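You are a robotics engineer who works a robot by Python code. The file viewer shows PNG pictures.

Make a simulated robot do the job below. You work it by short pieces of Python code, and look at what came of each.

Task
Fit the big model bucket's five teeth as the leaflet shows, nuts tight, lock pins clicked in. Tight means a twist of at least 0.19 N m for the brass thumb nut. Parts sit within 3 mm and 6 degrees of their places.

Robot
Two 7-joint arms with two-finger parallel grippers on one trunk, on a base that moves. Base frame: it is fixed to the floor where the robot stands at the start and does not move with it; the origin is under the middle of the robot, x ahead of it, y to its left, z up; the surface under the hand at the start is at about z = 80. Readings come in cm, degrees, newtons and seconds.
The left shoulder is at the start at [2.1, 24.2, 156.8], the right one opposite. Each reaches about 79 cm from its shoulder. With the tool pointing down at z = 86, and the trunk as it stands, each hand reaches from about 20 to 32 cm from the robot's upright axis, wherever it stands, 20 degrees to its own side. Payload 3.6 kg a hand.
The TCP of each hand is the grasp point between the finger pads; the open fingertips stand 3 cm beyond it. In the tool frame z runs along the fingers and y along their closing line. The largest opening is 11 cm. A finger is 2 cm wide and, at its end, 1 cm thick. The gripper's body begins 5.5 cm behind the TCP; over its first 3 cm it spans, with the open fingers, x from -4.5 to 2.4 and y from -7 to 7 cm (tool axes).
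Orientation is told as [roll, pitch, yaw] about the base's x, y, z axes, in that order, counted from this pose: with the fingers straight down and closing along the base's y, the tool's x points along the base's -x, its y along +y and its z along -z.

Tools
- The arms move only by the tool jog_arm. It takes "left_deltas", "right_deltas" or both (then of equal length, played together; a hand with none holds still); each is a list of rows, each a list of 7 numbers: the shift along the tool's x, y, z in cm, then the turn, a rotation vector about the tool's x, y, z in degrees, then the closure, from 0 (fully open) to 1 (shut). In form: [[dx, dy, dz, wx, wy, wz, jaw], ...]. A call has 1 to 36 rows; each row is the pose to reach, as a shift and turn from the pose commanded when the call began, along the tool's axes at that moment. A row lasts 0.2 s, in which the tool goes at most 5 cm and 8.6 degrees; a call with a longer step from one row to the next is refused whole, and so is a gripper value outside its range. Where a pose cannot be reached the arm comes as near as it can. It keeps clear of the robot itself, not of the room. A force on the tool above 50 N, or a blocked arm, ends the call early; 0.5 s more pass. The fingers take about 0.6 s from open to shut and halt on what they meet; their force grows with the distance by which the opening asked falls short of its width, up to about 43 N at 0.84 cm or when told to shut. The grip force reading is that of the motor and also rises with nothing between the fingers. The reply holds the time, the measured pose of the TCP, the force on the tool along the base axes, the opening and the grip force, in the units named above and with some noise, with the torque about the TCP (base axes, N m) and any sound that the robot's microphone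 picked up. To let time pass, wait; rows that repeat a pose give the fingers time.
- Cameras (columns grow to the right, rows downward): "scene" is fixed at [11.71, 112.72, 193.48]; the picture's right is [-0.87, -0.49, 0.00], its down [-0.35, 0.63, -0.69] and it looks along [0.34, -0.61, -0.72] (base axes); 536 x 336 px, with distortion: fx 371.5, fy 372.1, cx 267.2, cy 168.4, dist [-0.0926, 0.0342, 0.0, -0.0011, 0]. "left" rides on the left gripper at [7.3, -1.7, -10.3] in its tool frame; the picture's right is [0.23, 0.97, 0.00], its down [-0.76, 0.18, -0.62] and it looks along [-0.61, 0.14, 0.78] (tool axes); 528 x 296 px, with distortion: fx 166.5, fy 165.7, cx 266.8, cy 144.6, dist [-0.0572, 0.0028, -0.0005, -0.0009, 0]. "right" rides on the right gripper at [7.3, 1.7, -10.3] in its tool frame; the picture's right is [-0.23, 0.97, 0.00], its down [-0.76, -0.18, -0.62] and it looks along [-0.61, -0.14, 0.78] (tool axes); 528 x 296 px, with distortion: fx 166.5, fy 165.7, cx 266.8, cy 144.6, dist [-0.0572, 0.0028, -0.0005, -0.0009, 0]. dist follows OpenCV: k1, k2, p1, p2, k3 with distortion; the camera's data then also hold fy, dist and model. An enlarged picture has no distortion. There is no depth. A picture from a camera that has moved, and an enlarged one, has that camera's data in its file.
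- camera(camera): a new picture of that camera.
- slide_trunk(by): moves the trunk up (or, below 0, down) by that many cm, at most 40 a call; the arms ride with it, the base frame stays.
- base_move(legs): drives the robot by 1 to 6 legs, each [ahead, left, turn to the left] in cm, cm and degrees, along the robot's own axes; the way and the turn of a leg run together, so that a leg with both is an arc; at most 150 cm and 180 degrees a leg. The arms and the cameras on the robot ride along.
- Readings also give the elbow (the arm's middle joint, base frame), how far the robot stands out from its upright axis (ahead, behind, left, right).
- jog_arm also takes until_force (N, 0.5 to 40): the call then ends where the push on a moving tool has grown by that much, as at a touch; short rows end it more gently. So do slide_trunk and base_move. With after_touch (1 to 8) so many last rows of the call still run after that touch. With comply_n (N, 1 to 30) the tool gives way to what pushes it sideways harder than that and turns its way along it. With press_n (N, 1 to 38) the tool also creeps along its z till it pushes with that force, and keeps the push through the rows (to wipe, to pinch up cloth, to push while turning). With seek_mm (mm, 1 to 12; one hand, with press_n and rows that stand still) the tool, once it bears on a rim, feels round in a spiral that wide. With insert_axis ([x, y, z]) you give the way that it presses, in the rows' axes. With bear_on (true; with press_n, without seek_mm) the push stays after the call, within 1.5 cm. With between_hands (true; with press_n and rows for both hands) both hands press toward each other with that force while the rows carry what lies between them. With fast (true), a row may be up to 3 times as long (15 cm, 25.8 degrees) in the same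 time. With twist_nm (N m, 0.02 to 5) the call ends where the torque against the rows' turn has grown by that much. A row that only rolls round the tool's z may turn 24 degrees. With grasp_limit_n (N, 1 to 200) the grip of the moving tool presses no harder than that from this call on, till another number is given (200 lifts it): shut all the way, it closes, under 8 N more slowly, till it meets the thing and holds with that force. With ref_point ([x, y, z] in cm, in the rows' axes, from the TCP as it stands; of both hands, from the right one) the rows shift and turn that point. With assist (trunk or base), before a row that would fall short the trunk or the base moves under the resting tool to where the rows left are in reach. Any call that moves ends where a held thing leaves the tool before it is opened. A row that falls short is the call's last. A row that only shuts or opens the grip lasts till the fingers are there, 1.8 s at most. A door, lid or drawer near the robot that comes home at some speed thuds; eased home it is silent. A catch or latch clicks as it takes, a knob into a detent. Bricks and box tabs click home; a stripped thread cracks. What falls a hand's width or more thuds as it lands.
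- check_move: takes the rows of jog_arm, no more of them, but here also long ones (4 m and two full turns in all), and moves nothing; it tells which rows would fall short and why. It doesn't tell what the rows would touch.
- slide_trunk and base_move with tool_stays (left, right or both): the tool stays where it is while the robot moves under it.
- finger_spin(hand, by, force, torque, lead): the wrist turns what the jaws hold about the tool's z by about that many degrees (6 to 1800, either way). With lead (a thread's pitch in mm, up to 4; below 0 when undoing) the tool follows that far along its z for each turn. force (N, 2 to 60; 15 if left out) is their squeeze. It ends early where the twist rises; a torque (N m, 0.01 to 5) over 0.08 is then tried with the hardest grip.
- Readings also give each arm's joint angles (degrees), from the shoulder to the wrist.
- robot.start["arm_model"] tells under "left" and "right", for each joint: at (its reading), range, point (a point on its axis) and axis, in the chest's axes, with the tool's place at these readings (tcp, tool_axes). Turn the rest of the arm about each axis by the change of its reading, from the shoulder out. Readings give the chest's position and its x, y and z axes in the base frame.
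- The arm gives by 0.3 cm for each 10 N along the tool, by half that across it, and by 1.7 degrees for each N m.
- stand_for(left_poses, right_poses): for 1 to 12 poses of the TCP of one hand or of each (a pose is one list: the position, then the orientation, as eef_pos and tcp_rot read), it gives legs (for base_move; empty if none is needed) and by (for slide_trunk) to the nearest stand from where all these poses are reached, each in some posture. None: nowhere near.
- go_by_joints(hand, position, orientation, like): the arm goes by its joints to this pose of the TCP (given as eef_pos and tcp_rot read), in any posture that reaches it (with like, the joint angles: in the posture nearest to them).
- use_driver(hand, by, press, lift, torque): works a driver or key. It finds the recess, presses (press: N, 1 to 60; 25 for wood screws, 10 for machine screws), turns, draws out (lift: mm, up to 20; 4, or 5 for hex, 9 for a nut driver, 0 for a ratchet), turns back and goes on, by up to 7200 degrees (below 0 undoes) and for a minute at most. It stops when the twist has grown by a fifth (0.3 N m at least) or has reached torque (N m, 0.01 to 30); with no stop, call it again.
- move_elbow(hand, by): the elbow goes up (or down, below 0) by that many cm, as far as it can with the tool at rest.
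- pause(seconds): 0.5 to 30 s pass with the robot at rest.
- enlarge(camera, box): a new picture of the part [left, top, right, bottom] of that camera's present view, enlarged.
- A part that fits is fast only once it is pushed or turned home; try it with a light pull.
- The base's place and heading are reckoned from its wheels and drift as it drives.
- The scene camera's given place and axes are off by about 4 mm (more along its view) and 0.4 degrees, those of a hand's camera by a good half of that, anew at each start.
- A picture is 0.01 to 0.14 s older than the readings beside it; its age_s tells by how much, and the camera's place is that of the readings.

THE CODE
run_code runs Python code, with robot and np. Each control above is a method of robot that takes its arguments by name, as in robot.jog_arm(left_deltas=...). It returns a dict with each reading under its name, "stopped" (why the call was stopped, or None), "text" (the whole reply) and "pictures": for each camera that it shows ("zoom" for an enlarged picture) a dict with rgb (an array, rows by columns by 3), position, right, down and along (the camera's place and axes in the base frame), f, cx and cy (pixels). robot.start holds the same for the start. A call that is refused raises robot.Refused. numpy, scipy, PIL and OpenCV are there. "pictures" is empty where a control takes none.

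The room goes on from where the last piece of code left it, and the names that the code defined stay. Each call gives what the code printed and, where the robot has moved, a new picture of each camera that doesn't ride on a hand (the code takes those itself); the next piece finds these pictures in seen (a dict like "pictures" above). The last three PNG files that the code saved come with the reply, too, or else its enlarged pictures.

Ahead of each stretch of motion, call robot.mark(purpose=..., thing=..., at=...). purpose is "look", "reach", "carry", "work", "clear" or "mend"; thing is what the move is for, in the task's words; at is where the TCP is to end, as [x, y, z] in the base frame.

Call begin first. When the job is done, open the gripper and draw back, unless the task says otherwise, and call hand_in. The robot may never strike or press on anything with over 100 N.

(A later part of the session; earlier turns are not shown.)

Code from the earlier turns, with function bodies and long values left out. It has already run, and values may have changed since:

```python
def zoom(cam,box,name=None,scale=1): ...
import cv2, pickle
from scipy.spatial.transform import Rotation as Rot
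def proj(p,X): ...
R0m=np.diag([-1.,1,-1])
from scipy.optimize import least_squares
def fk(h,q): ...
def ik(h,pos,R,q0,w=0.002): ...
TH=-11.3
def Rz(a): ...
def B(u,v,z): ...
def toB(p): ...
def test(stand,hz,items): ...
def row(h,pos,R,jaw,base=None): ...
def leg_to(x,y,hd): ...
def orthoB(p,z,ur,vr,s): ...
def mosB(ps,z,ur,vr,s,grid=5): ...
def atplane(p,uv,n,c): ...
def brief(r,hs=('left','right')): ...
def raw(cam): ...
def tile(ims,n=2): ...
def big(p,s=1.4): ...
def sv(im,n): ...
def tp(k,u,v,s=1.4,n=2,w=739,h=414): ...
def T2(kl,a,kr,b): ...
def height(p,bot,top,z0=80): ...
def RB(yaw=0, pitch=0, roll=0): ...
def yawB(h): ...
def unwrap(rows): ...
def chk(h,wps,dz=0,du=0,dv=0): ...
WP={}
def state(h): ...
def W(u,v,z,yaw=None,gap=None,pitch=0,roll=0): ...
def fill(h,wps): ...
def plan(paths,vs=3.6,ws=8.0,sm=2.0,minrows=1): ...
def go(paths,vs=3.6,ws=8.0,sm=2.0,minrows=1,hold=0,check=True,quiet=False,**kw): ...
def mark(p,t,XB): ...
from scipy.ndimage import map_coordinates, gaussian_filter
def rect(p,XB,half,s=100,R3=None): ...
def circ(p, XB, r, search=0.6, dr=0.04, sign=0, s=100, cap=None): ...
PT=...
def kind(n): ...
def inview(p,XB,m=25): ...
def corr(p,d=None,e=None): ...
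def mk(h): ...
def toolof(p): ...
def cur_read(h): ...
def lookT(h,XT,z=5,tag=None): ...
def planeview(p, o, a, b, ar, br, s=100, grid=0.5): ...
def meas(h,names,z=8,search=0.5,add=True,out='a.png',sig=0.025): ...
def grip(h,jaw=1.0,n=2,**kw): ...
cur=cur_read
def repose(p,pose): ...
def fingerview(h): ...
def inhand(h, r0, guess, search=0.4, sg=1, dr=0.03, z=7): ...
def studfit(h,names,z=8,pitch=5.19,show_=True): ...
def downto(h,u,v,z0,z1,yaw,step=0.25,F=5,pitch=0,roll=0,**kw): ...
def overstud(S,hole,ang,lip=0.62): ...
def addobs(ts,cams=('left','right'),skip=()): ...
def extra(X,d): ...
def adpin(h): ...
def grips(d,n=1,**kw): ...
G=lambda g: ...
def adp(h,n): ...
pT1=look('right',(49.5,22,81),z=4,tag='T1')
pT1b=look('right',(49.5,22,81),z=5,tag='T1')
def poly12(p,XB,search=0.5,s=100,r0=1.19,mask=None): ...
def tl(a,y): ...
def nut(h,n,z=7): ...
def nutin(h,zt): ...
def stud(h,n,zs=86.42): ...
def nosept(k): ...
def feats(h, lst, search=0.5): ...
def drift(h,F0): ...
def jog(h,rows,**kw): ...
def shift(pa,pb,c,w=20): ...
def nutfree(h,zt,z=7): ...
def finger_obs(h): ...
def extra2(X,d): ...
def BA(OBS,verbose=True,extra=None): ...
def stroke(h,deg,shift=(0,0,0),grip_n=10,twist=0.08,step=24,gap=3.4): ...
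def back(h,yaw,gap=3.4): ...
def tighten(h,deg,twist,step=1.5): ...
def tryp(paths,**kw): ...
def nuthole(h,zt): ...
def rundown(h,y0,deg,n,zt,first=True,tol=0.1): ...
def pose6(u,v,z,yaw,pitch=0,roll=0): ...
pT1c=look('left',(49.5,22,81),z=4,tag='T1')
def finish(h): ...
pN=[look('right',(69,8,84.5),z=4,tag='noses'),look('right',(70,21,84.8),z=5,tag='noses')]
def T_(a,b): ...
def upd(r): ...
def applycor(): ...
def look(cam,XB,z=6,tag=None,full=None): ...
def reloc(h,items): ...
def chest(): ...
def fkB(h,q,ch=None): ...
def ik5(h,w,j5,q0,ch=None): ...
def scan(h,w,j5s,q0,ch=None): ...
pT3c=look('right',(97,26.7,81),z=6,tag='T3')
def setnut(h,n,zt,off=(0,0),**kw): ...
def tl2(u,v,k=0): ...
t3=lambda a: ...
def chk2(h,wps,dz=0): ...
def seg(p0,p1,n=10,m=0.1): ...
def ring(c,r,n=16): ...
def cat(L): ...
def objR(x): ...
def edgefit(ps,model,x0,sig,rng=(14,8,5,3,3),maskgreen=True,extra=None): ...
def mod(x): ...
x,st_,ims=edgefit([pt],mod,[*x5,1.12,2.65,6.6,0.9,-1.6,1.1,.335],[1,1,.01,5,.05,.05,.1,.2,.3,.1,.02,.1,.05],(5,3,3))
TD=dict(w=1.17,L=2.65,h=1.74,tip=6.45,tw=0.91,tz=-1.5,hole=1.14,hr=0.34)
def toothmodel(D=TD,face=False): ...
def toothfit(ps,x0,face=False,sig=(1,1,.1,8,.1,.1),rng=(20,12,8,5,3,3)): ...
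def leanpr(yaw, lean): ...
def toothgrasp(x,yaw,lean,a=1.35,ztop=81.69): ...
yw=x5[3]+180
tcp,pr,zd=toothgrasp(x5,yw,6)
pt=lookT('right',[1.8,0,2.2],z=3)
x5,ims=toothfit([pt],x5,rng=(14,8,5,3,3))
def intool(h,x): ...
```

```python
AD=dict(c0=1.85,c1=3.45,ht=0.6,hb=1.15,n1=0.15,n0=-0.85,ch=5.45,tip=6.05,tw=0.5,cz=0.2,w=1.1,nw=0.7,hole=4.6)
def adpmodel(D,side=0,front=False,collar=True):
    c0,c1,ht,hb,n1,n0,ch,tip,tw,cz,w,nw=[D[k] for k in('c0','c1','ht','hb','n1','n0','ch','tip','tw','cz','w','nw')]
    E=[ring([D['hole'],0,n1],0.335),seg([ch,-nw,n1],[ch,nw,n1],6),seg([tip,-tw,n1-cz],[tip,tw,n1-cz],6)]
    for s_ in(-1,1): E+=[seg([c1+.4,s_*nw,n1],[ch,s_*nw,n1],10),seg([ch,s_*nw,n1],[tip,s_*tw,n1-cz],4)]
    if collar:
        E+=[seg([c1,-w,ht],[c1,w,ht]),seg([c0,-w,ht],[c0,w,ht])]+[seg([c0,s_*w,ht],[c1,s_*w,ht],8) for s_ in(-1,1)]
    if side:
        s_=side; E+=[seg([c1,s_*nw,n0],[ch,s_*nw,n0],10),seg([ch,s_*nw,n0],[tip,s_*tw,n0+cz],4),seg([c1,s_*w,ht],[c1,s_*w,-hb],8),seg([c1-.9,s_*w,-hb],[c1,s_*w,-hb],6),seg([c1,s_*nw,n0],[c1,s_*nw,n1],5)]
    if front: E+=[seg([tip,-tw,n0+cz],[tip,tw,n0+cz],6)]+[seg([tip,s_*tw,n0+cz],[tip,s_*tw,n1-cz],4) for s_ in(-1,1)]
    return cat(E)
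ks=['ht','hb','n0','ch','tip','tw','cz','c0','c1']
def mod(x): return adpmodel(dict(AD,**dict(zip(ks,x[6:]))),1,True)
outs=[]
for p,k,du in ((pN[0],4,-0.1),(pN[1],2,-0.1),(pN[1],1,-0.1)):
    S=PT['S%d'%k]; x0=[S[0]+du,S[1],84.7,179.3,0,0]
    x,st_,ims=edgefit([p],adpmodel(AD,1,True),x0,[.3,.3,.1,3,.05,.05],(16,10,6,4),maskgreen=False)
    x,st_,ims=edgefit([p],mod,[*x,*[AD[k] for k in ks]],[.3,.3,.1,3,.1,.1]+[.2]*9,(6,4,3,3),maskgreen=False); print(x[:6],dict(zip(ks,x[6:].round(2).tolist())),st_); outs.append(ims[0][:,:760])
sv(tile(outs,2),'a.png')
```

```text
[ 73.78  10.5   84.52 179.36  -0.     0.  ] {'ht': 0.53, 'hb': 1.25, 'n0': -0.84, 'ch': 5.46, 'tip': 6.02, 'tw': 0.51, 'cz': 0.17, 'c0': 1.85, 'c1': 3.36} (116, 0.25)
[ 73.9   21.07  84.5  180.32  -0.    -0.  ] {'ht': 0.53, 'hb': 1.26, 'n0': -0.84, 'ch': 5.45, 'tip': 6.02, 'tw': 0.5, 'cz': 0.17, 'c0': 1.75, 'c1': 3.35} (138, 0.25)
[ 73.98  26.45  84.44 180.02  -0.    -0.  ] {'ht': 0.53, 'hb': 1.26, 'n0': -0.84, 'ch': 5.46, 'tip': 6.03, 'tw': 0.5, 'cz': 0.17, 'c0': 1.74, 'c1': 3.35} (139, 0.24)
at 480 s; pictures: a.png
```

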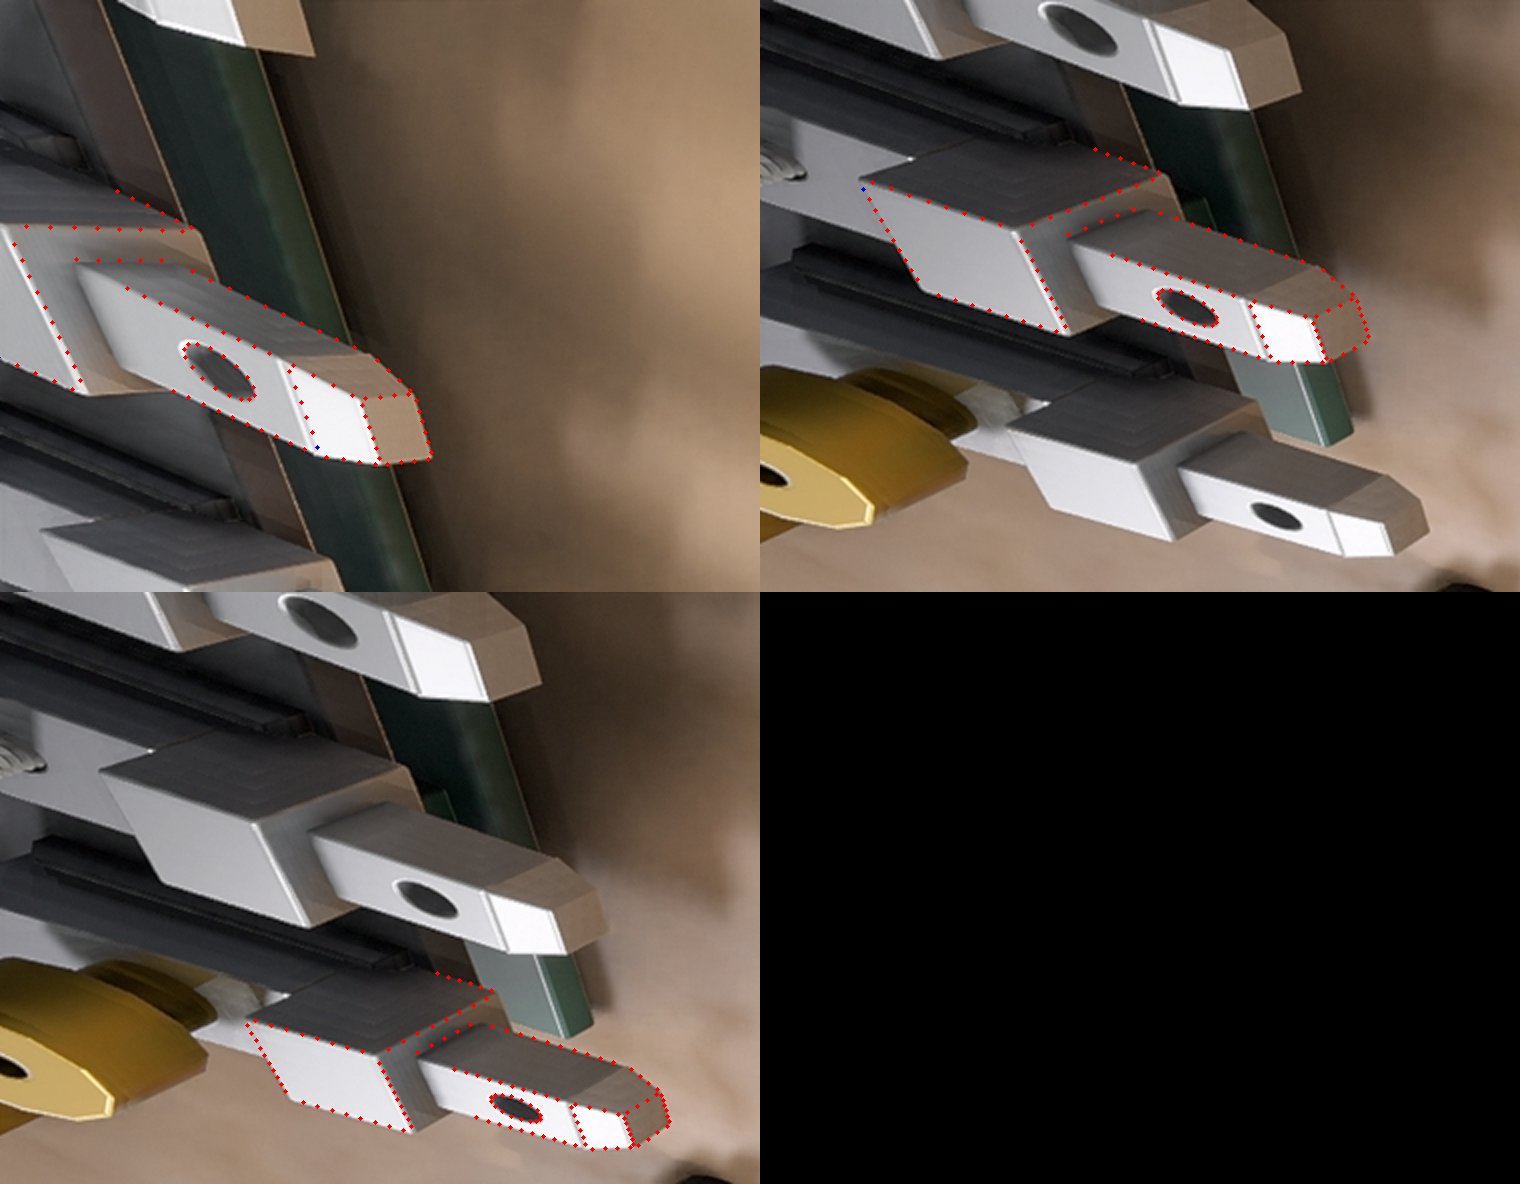

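```python
AD.update(ht=0.55,hb=1.25,n1=0.15,n0=-0.85,c0=1.75,c1=3.35,tip=6.02,cz=0.17); TD['h']=1.8
def toW(pos,R,yref):
    M=Rz(-TH)@R@R0m; zt=M[:,2]; roll=np.degrees(np.arcsin(-zt[1])); pitch=np.degrees(np.arctan2(zt[0],zt[2]))
    N=Rot.from_euler('xy',[roll,pitch],degrees=True).as_matrix().T@M; yaw=np.degrees(np.arctan2(N[1,0],N[0,0])); yaw+=360*round((yref-yaw)/360)
    return [*toB(pos).tolist(),yaw,pitch,roll,None]
def objx(pos,R):
    e=Rot.from_matrix(Rz(-TH)@R).as_euler('xyz',degrees=True); return np.array([*toB(pos),e[2],e[1],e[0]])
def held(h,IH):
    pos,R=cur(h); return objx(pos+R@IH[0],R@IH[1])
def toolfor(IH,x,yref):
    R=Rz(TH)@objR(x)@IH[1].T; return toW(B(*x[:3])-R@IH[0],R,yref)
def toothat(xa,back):
    # tooth pose on adapter xa, drawn back from its seat
    o=xa[:3]+objR(xa)@[AD['c1']+back,0,AD['ht']]; return np.array([*o,xa[3],0,0])
def toothheld(h,IH,sig=(.3,.3,.15,2,.5,.3),face=False,z=3):
    x0=held(h,IH); c=x0[:3]+objR(x0)@[3,0,-0.5]; p=look(h,c,z=z); x,ims=toothfit([p],x0,face,sig,rng=(10,6,4,3)); IH2=intool(h,x)
    print('in hand',IH2[0],'turn vs before',Rot.from_matrix(IH[1].T@IH2[1]).as_rotvec(degrees=True)); return IH2,ims[0]
def adpfit(h,k,side=0,front=False,z=4.5,collar=True):
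    S=PT['S%d'%k]; p=look(h,(S[0]-4.3,S[1],84.9),z=z)
    x,st_,ims=edgefit([p],adpmodel(AD,side,front,collar),[S[0],S[1],84.85,179.3,0,0],[.3,.3,.07,3,.02,.02],(22,14,8,5,3,3)); print('adapter',k,x,st_); return x,ims[0]
IH=intool('right',x5)
r=grip('right',1.0,1,grasp_limit_n=200); IH,im=toothheld('right',IH); sv(im,'a.png')
xa=np.array([*PT['S1'][:2],84.85,179.3,0,0]); w=toolfor(IH,toothat(xa,3.5),0); print(np.round(w[:6],2))
mark('carry','tooth onto the left-most adapter',toolfor(IH,toothat(xa,0),0)[:3])
s=state('right')
path=[W(s[0]-0.4,s[1]+0.4,88.5,113,pitch=s[4],roll=s[5]),W(73,37,90,70,pitch=2,roll=-4),W(65,30,89.5,15,pitch=6,roll=-1),[w[0]-0.3,w[1],w[2]+0.8,*w[3:]],w]
print(tryp({'right':path}))
```

```text
t 481.1 stopped None | chest [ 23.93  24.08 130.98] right joints allow a turn about the tool's z of: [110.0, -250.0]
  right B [84.86 38.86 83.24] rot [0.1, 5.9, 103.95] F(B) [-0.14 -0.84 -0.3 ] T(B) [0.01 0.   0.01] open 2.18 grip 42.6 
     q [36.9, 10.1, 15.6, 51.3, 140.3, 105.8, 67.9] elbow [ 60.89  23.78 107.08]
tooth [ 84.4   39.8   81.86 -65.01   0.07   0.01] (76, 0.26)
in hand [-1.18  0.01  1.27] turn vs before [ 0.01  0.07 -0.24]
[65.86 25.91 86.78 -0.43  5.97  0.15]
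every row is in reach
at 481 s; pictures: scene, a.png
```

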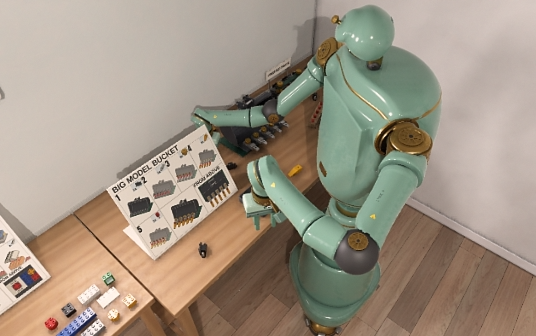

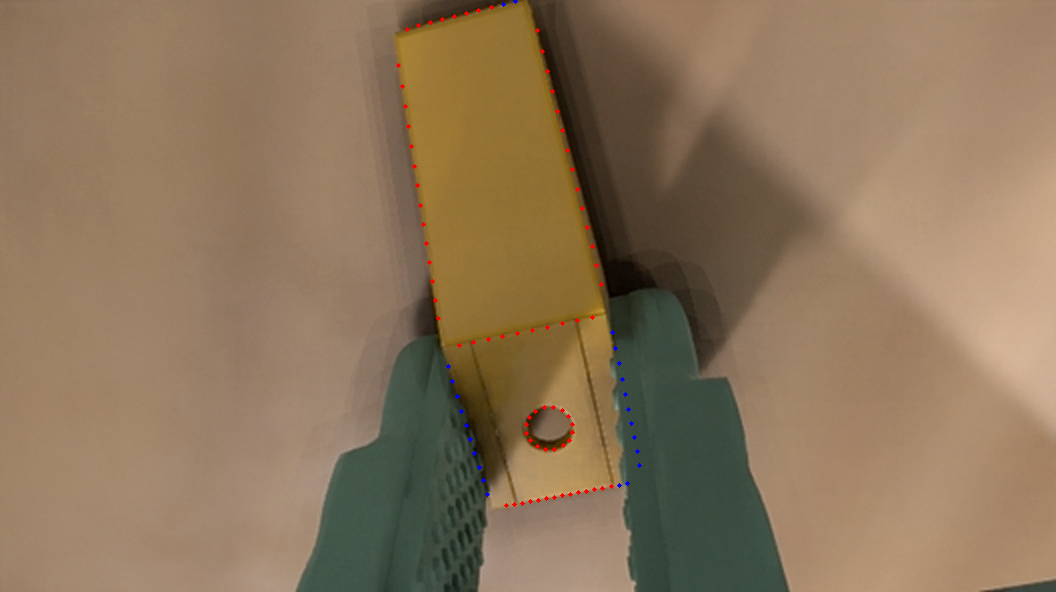

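```python
r=go({'right':path},hold=1)
IH,im=toothheld('right',IH); xa,im2=adpfit('right',1,front=True,collar=False); sv(tile([im,im2],1),'a.png'); sv(big(raw('right'),2.5),'b.png')
print('held',held('right',IH),'want',toothat(xa,3.5))
```

```text
20 rows t 485.7 stopped None | chest [ 23.9   23.98 131.12] right joints allow a turn about the tool's z of: [0.0, -360.0]
  right B [65.83 26.01 86.64] rot [-0.1, 5.7, -11.65] F(B) [ 0.8  -0.45 -1.3 ] T(B) [ 0.02  0.01 -0.01] open 2.18 grip 42.6 
     q [-3.4, -4.1, 23.6, 115.5, 122.1, 147.7, 152.0] elbow [43.27 11.57 99.66]
tooth [ 66.89  25.99  85.24 179.26   0.39   0.21] (77, 0.28)
in hand [-1.2  -0.01  1.29] turn vs before [ 0.    0.11 -0.15]
adapter 1 [ 73.82  26.05  84.67 180.02  -0.    -0.  ] (58, 0.26)
held [ 66.89  25.99  85.24 179.26   0.39   0.21] want [ 66.97  26.05  85.22 180.02   0.     0.  ]
at 486 s; pictures: scene, a.png, b.png
```

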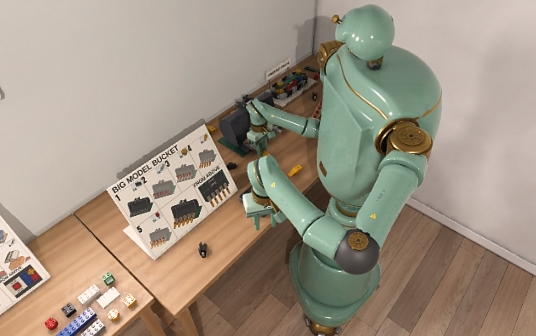

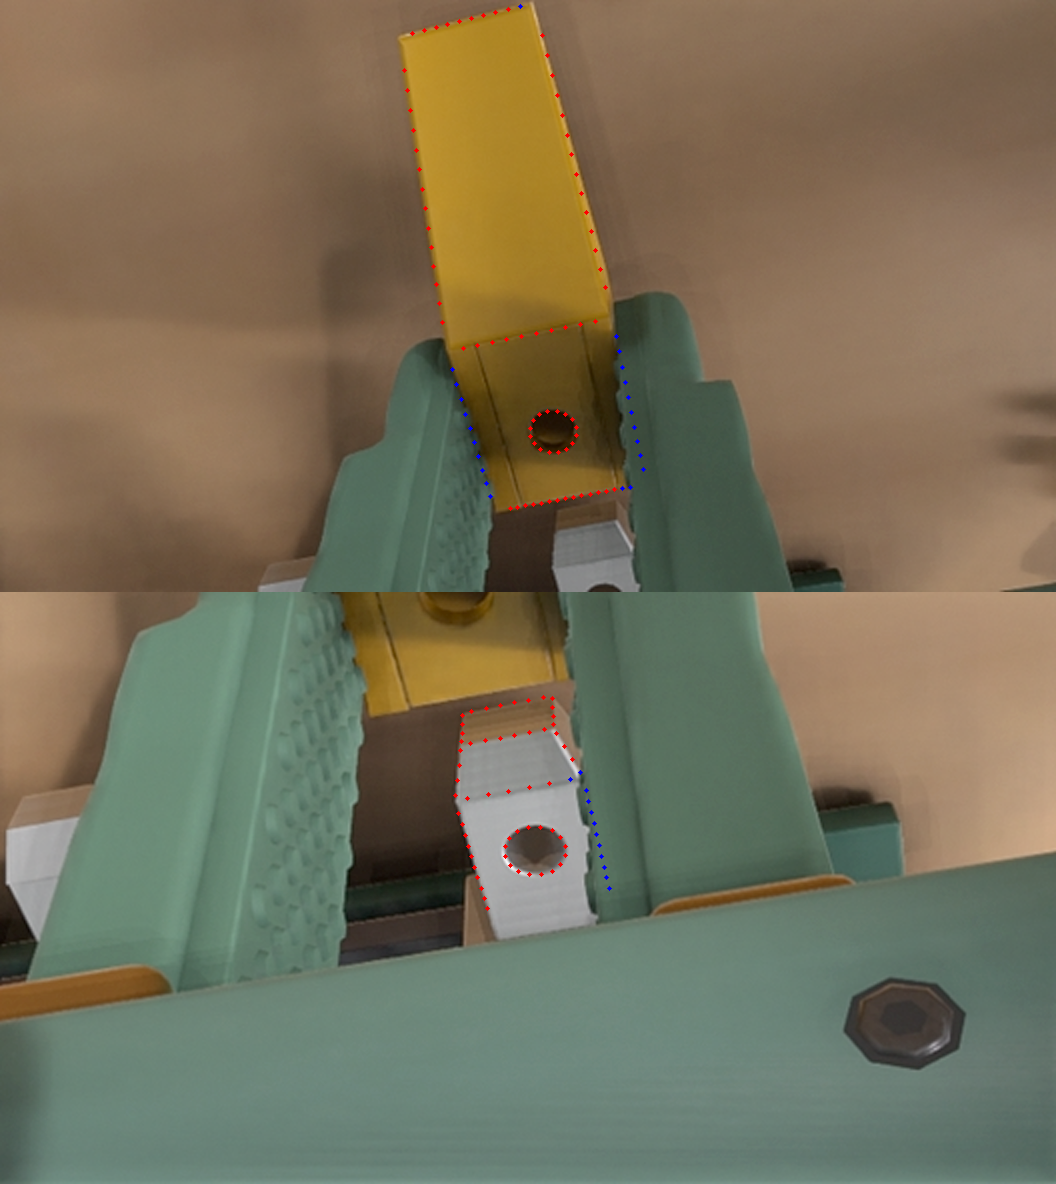

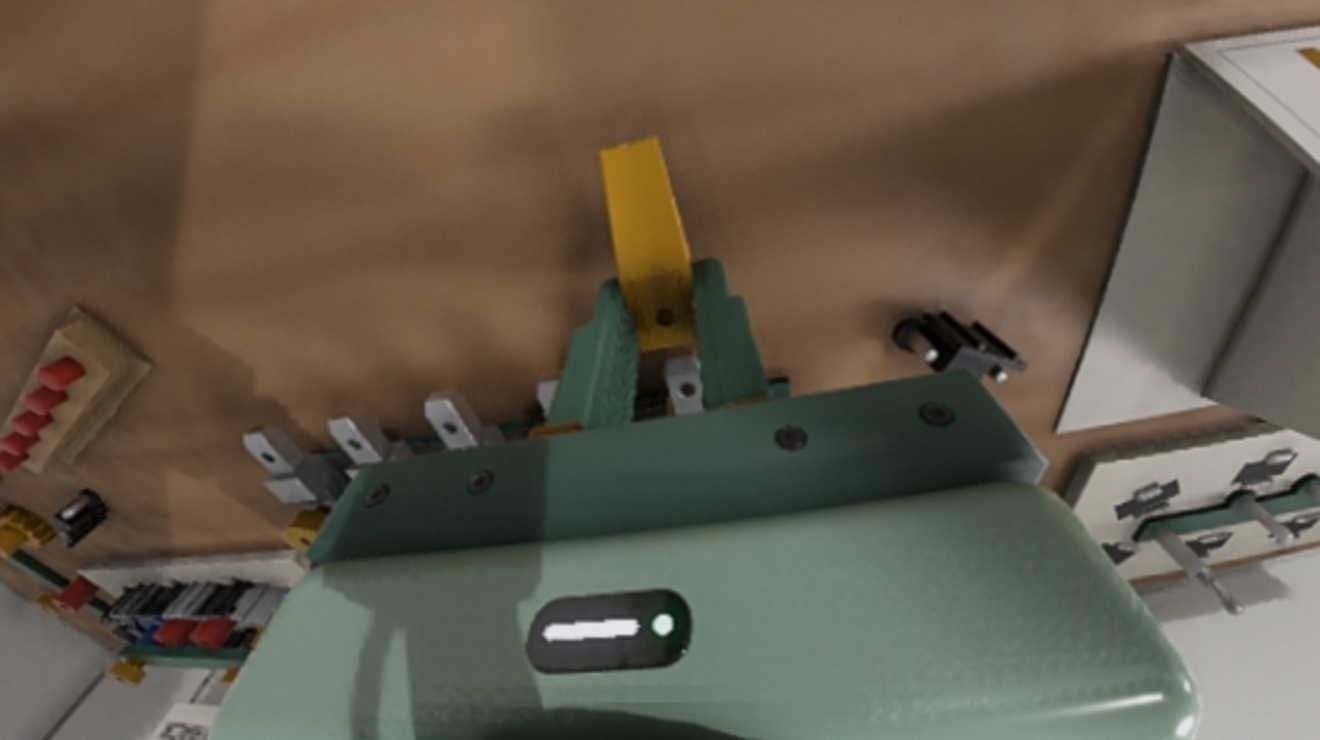

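```python
def slideon(h,IH,xa,F=8,over=0.3):
    yr=state(h)[3]; x=held(h,IH); b0=(objR(xa).T@(x[:3]-xa[:3]))[0]-AD['c1']; print('to go',round(b0,2))
    bs=list(np.arange(min(b0-0.15,3.3),0.5,-0.25)); bs+=list(np.arange(bs[-1]-0.15,-over,-0.15)); rows=[]
    for b in bs:
        w=toolfor(IH,toothat(xa,b),yr); rows.append(row(h,B(*w[:3]),RB(*w[3:6]),1))
    c=robot.check_move(**{h+'_deltas':rows})['text']; assert 'every row' in c,c
    r=jog(h,rows,until_force=F); WP[h][:6]=w[:6]; return r
mark('work','tooth onto the left-most adapter',toolfor(IH,toothat(xa,0),0)[:3])
r=slideon('right',IH,xa)
IH,im=toothheld('right',IH); print('held',held('right',IH),'seat',toothat(xa,0)); sv(big(lookT('right',[-1,0,1.5],z=4),2),'a.png')
```

```text
to go 3.58
t 489.9 stopped stopped in row 17 (right hand): the force on the tool changed by as much as was asked; the commanded pose now lies on the row's line, as far along as the tool got | chest [ 23.88  23.97 131.12] right joints allow a turn about the tool's z of: [20.0, -360.0] stopped in row 17 (right hand): the force on the tool changed by as much as was asked; the commanded pose now lies on the row's line, as far along as the tool got
  right B [69.33 25.91 86.74] rot [0.3, 6.4, -11.05] F(B) [-1.73 -1.57  1.8 ] T(B) [-0.05 -0.03  0.  ] open 2.18 grip 42.6 
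     q [1.4, -0.7, 26.5, 109.5, 123.4, 148.2, 149.0] elbow [46.69 12.24 99.77]
tooth [ 70.33  25.92  85.49 180.17   1.71  -0.19] (77, 0.29)
in hand [-1.13 -0.    1.13] turn vs before [-0.01  2.02  0.36]
held [  70.33   25.92   85.49 -179.83    1.71   -0.19] seat [ 70.47  26.05  85.22 180.02   0.     0.  ]
at 490 s; pictures: scene, a.png
```

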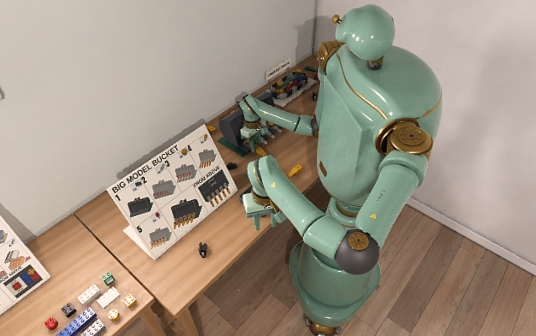

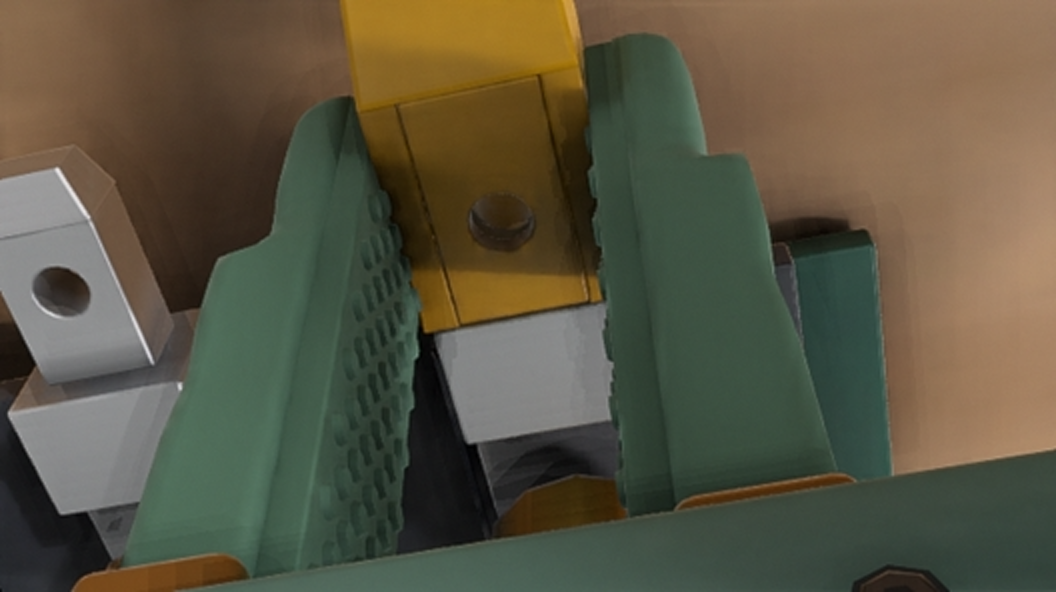

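```python
mark('clear','tooth on the left-most adapter',(69.3,25.9,92))
r=grip('right',G(3.4),1)
p=lookT('right',[-0.8,0,1.3],z=6); sv(big(p,2),'a.png')
x,ims=toothfit([lookT('right',[1.8,0,2],z=3)],held('right',IH),sig=(.3,.3,.15,2,2,.5),rng=(10,6,4,3))
x3,ims=toothfit([pT3c],[94.7,26.9,81.8,-4.5,0,0]); sv(ims[0],'b.png')
yw=x3[3]; tcp,pr,zd=toothgrasp(x3,yw,2,ztop=81.8); print(tcp,pr)
path=[W(69.3,26,90.3,0,3.4,pitch=5),W(73,34,91,0,3.6,pitch=3),W(90,36,93.5,-3,3.6,pitch=2),W(96,30,93,yw,3.6,**pr),W(tcp[0]+.2,tcp[1],90,yw,3.6,**pr)]
print(tryp({'right':path})); print(tryp({'right':path+[W(*tcp,yw,3.6,**pr)]}))
```

```text
t 490.5 stopped None | chest [ 23.96  23.96 131.11] right joints allow a turn about the tool's z of: [20.0, -360.0]
  right B [69.41 25.91 86.63] rot [0.3, 6.3, -10.75] F(B) [-0.43  0.63  0.5 ] T(B) [ 0.01  0.01 -0.01] open 3.36 grip 0.1 
     q [1.4, -0.5, 26.5, 109.4, 123.6, 148.3, 148.7] elbow [46.59 12.35 99.77]
tooth [  70.24   25.97   85.53 -180.03    4.52   -0.24] (96, 0.5)
tooth [94.62 26.94 81.79 -4.11  0.   -0.  ] (83, 0.25)
[96.05 26.84 83.45] {'pitch': np.float64(1.9948497387294835), 'roll': np.float64(0.14343820931296972)}
every row is in reach
right hand would fall short: row 15, 16 (row 15: joint 7 at its end (1 is at the shoulder); short by 0.6 cm and 0.0 degrees; the last pose is in reach with the trunk moved by -10.0 cm; with assist the robot looks for a place from which the rows are in reach)
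at 490 s; pictures: scene, a.png, b.png
```

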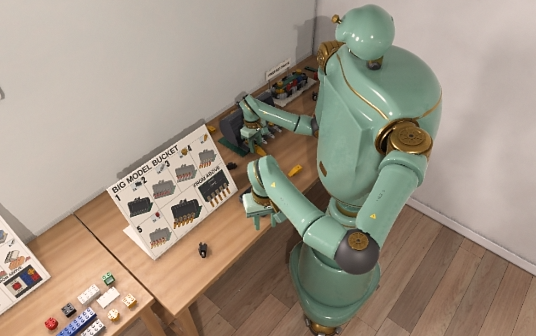

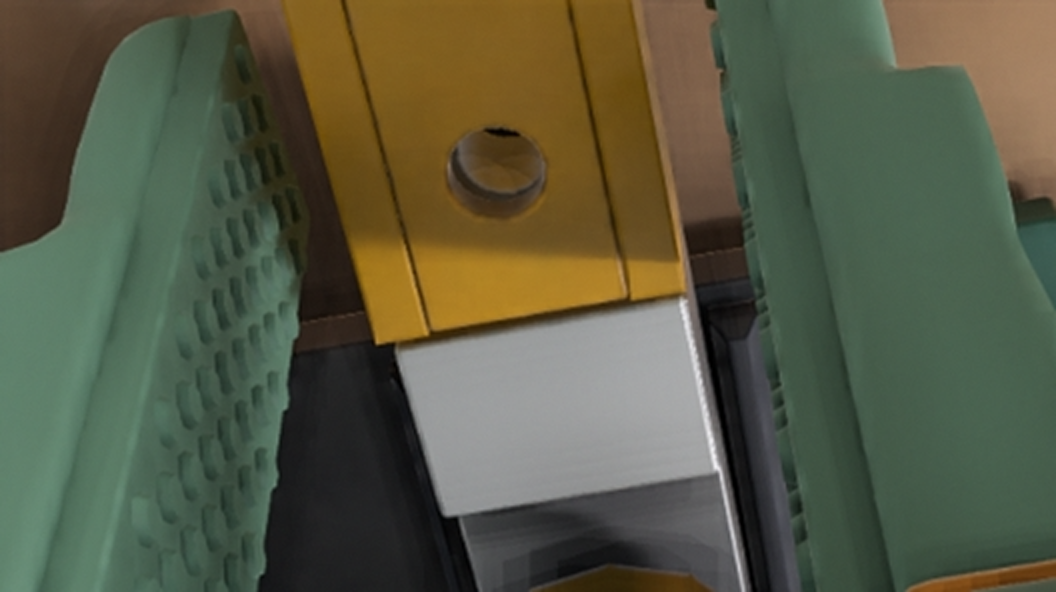

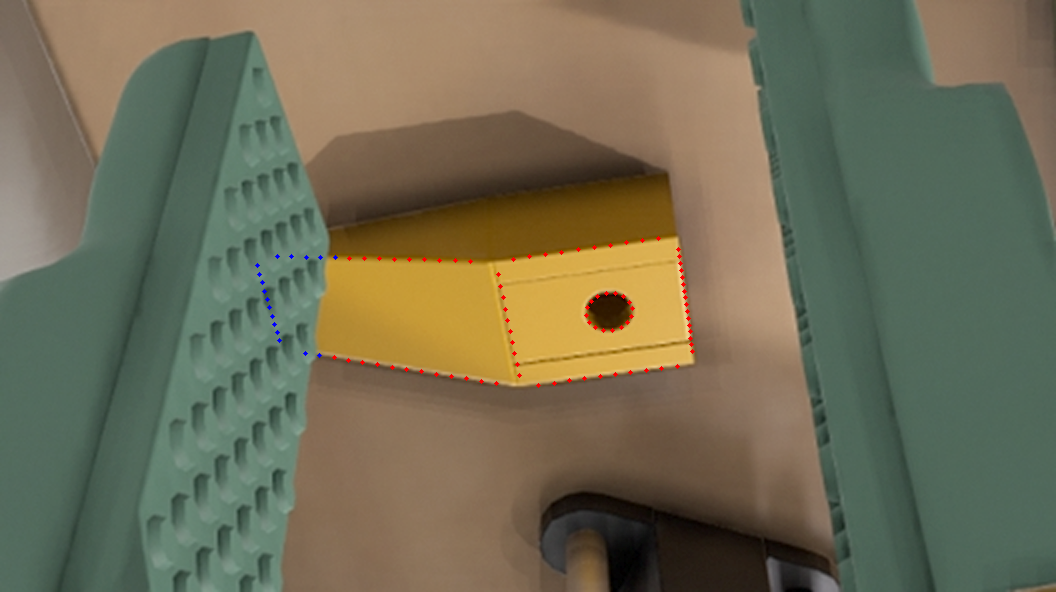

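```python
def chest_at(z):
    c,Rc=chest(); f=(c[2]-z)/7.5; hd=Rc[:,0].copy(); hd[2]=0; hd/=np.linalg.norm(hd)
    return c+hd*1.48*f+[0,0,z-c[2]],Rot.from_rotvec(Rc[:,1]*np.radians(2.8*f)).as_matrix()@Rc
for z in (127,125.5): scan('right',(*tcp,yw,pr['pitch'],pr['roll']),[160,145,130,115],[37,35,13,54,160,115,172],chest_at(z))
mark('reach','tooth behind the bucket',tcp)
r=go({'right':path},hold=1)
pt=look('right',(97.5,26.7,81),z=3.5,tag='T3'); x3,ims=toothfit([pt],x3,True,rng=(14,8,5,3,3)); sv(ims[0],'a.png'); sv(big(raw('right'),2.5),'b.png')
```

```text
(np.float64(96.04816206558587), np.float64(26.838756986055365), np.float64(83.44856844647012), np.float64(-4.112732888525398), np.float64(1.9948497387294835), np.float64(0.14343820931296972))
    [ 44.  31.  17.  37. 160. 104. 171.] elbow [ 69.8  17.6 108.2] 
    [ 46.  27.  31.  37. 145. 105. 166.] elbow [ 69.3  19.4 108. ] 
    [ 49.  23.  46.  37. 130. 103. 161.] elbow [ 68.9  21.3 108.4] 
    [ 54.  20.  61.  37. 115. 100. 157.] elbow [ 68.8  23.2 109.3] 
(np.float64(96.04816206558587), np.float64(26.838756986055365), np.float64(83.44856844647012), np.float64(-4.112732888525398), np.float64(1.9948497387294835), np.float64(0.14343820931296972))
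    [ 42.  32.  16.  43. 160. 110. 170.] elbow [ 69.7  16.9 106. ] 
    [ 44.  27.  29.  43. 145. 111. 164.] elbow [ 69.   19.  105.7] 
    [ 48.  22.  43.  43. 130. 110. 158.] elbow [ 68.5  21.3 106.1] 
    [ 53.  18.  58.  43. 115. 106. 153.] elbow [ 68.3  23.8 107.1] 
15 rows t 493.6 stopped None | chest [ 23.93  23.97 131.09] right joints allow a turn about the tool's z of: [10.0, -340.0]
  right B [96.3  26.65 89.98] rot [0.3, 2.0, -15.65] F(B) [ 0.22 -0.06  0.5 ] T(B) [0.   0.03 0.  ] open 3.53 grip 0.1 
     q [48.2, 24.3, 40.3, 39.4, 132.2, 109.0, 160.1] elbow [ 68.79  20.77 113.09]
tooth [94.7  26.78 81.74 -4.52 -0.01 -0.  ] (150, 0.25)
at 494 s; pictures: scene, a.png, b.png
```

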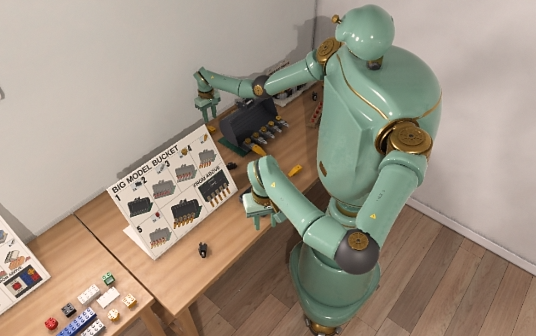

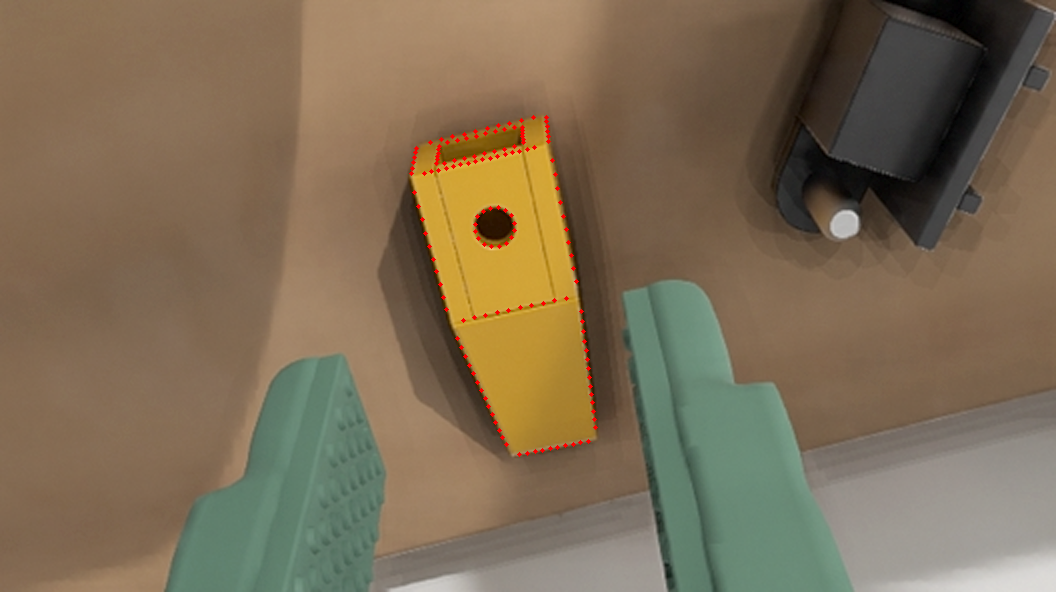

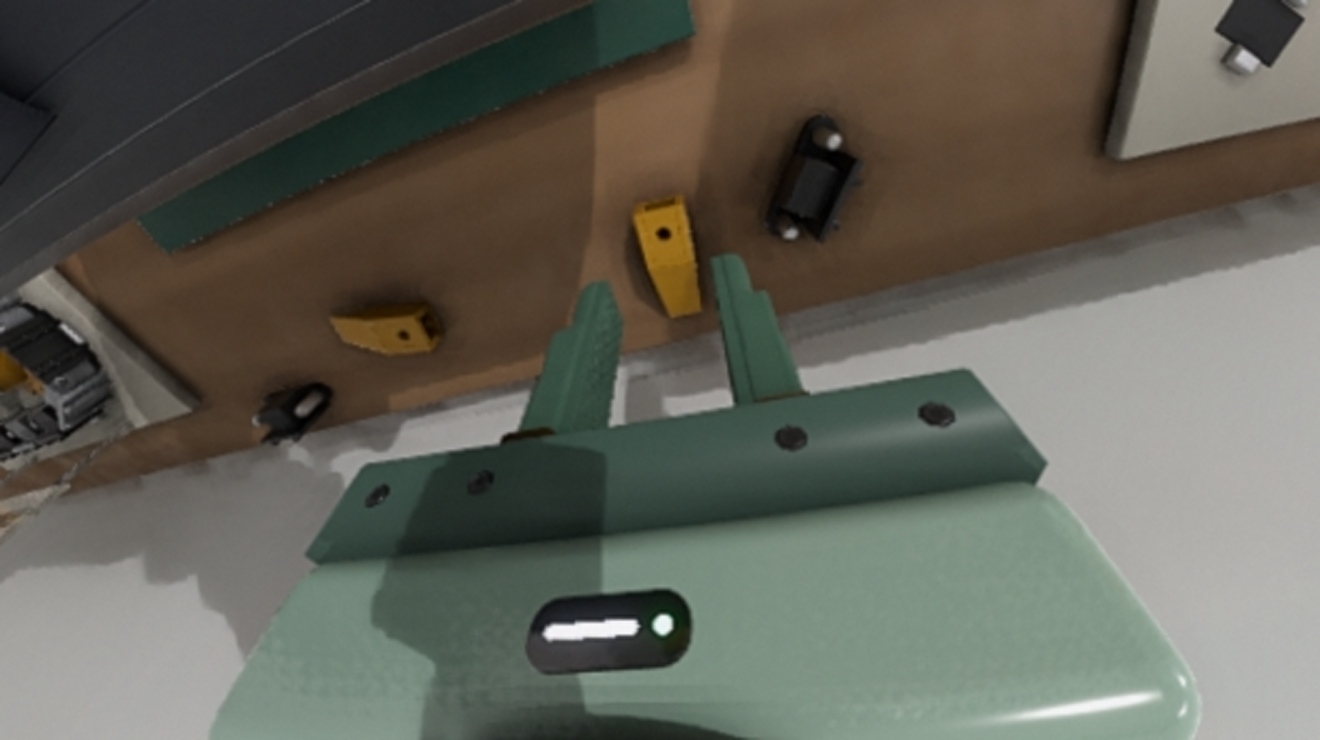

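```python
r=upd(robot.slide_trunk(by=-4.2,until_force=8)); brief(r,['right'])
pt=look('right',(97.5,26.7,81),z=3,tag='T3'); x3,ims=toothfit([pt],x3,True,rng=(14,8,5,3,3))
yw=x3[3]; tcp,pr,zd=toothgrasp(x3,yw,2,ztop=x3[2]); print(tcp,pr)
r=go({'right':[W(tcp[0],tcp[1],tcp[2]+1.7,yw,3.5,**pr),W(*tcp,yw,3.5,**pr)]},vs=1.0,until_force=6)
pt=lookT('right',[-0.8,0,2.2],z=3); x3,ims=toothfit([pt],x3,True,rng=(14,8,5,3,3)); sv(ims[0],'a.png'); IH=intool('right',x3); print(IH); sv(big(zoom('scene',[175,65,275,150]),2),'b.png')
```

```text
t 497.0 stopped None | chest [ 24.41  24.83 127.1 ] 
  right B [96.25 26.82 85.79] rot [0.1, 1.8, -15.65] F(B) [-0.37 -0.18  0.3 ] T(B) [-0.01  0.03 -0.02] open 3.53 grip 0.0 
     q [58.6, 16.0, 71.2, 44.1, 102.5, 102.5, 150.2] elbow [ 68.46  25.24 110.25]
tooth [94.62 26.96 81.67 -4.59 -0.01 -0.  ] (143, 0.26)
[96.05 26.85 83.31] {'pitch': np.float64(1.9935776500700795), 'roll': np.float64(0.16015040787041365)}
5 rows t 498.5 stopped None | chest [ 24.4   24.83 127.09] right joints allow a turn about the tool's z of: [10.0, -340.0]
  right B [95.86 26.86 83.42] rot [0.3, 2.0, -15.65] F(B) [-0.1  -0.53  0.3 ] T(B) [-0.    0.01  0.01] open 3.53 grip 0.1 
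     q [57.6, 17.6, 72.5, 38.1, 105.1, 96.5, 155.1] elbow [ 68.72  24.4  110.04]
tooth [94.49 26.87 81.79 -4.47 -0.02 -0.01] (150, 0.26)
(array([ 1.31, -0.1 ,  1.67]), array([[-1.  , -0.  ,  0.04],
       [-0.  ,  1.  ,  0.01],
       [-0.04,  0.01, -1.  ]]))
at 498 s; pictures: scene, a.png, b.png
```

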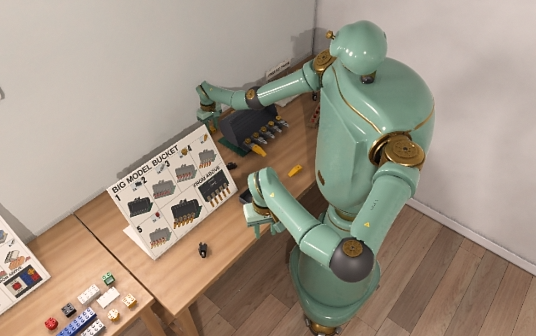

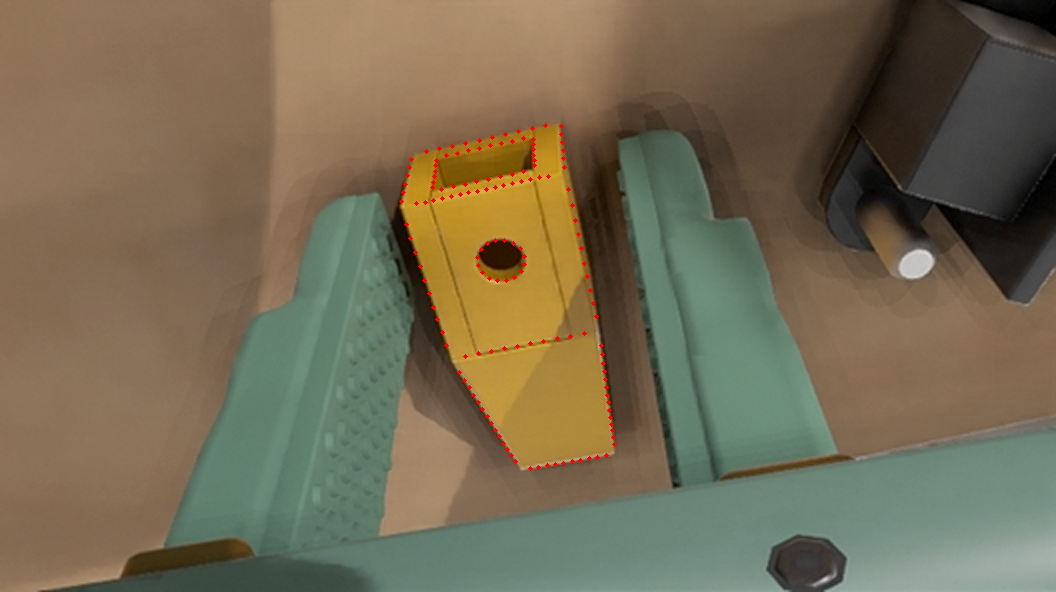

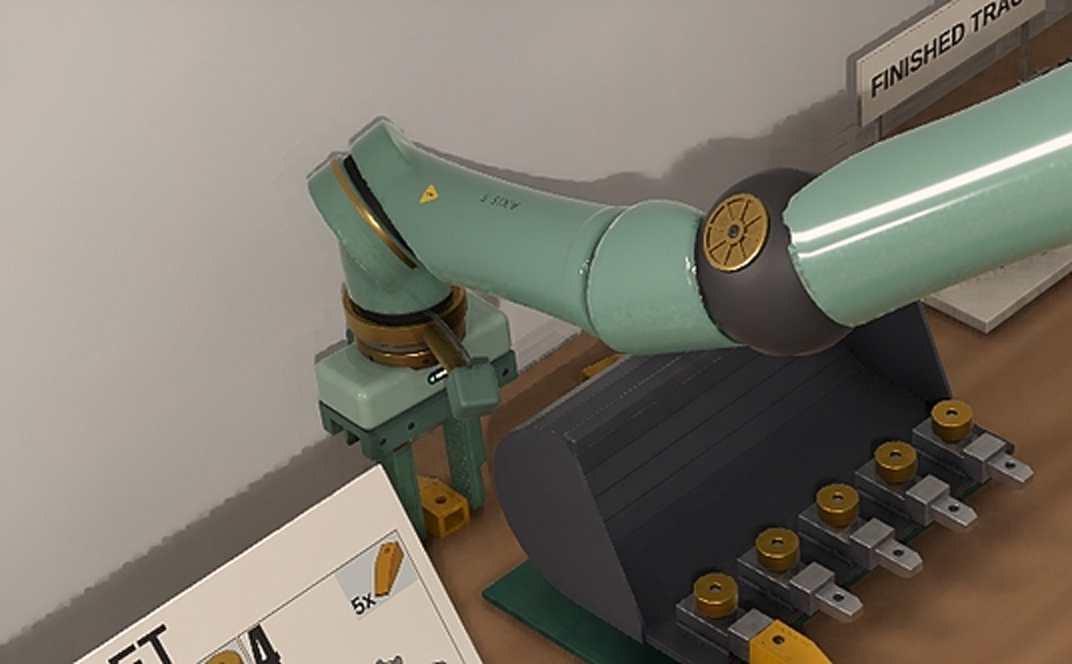

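```python
def toothheld(h,IH,sig=(.3,.3,.15,2,.5,.3),face=False,z=3):
    x0=held(h,IH); c=x0[:3]+objR(x0)@[2.2 if face else 3,0,-0.5]; p=look(h,c,z=z); x,ims=toothfit([p],x0,face,sig,rng=(10,6,4,3)); IH2=intool(h,x)
    print('in hand',IH2[0],'turn vs before',Rot.from_matrix(IH[1].T@IH2[1]).as_rotvec(degrees=True)); return IH2,ims[0]
r=grip('right',1.0,1); IH,im=toothheld('right',IH,face=True)
xa=np.array([*PT['S2'][:2],84.85,179.5,0,0]); w=toolfor(IH,toothat(xa,3.5),180); print(np.round(w[:6],2))
s=state('right')
path=[W(s[0],s[1]+0.3,89.5,0,pitch=2),W(94,34.5,92.5,40,pitch=1),W(79,36,92,110,pitch=0),W(66.5,28,90.5,165,pitch=-2),[w[0]-0.4,w[1],w[2]+2.6,*w[3:]],w]
mark('carry','tooth onto the second adapter',toolfor(IH,toothat(xa,0),180)[:3])
r=go({'right':path},hold=1)
IH,im=toothheld('right',IH,face=True); xa,im2=adpfit('right',2); sv(tile([im,im2],1),'a.png'); sv(big(raw('right'),2.5),'b.png')
print('held',held('right',IH),'want',toothat(xa,3.5))
```

```text
t 499.1 stopped None | chest [ 24.41  24.83 127.09] right joints allow a turn about the tool's z of: [10.0, -340.0]
  right B [95.85 26.87 83.41] rot [0.2, 2.0, -15.65] F(B) [-1.12 -0.02  0.8 ] T(B) [-0.03  0.    0.  ] open 2.18 grip 43.3 
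     q [57.6, 17.6, 72.5, 38.1, 105.1, 96.5, 155.1] elbow [ 68.72  24.4  110.04]
tooth [94.62 26.94 81.78 -3.6  -0.35 -0.1 ] (102, 0.27)
in hand [ 1.18 -0.03  1.67] turn vs before [ 0.01 -0.33  0.86]
[ 65.59  20.71  87.02 178.76  -2.34  -0.35]
29 rows t 506.0 stopped None | chest [ 24.48  24.7  126.96] right joints allow a turn about the tool's z of: [100.0, -190.0]
  right B [65.68 20.67 87.13] rot [0.6, 2.3, 167.25] F(B) [-0.35 -0.78 -0.8 ] T(B) [-0.04  0.02 -0.01] open 2.18 grip 42.7 
     q [-21.0, 21.5, 14.1, 132.1, 152.7, 136.8, 8.7] elbow [49.67 -3.09 99.7 ]
tooth [ 66.91  20.65  85.49 179.53   0.5    0.32] (103, 0.29)
in hand [ 1.16 -0.04  1.69] turn vs before [0.02 0.56 0.24]
adapter 2 [ 73.72  20.79  84.61 180.21   0.    -0.  ] (79, 0.25)
held [ 66.91  20.65  85.49 179.53   0.5    0.32] want [ 66.88  20.76  85.16 180.21   0.     0.  ]
at 506 s; pictures: scene, a.png, b.png
```

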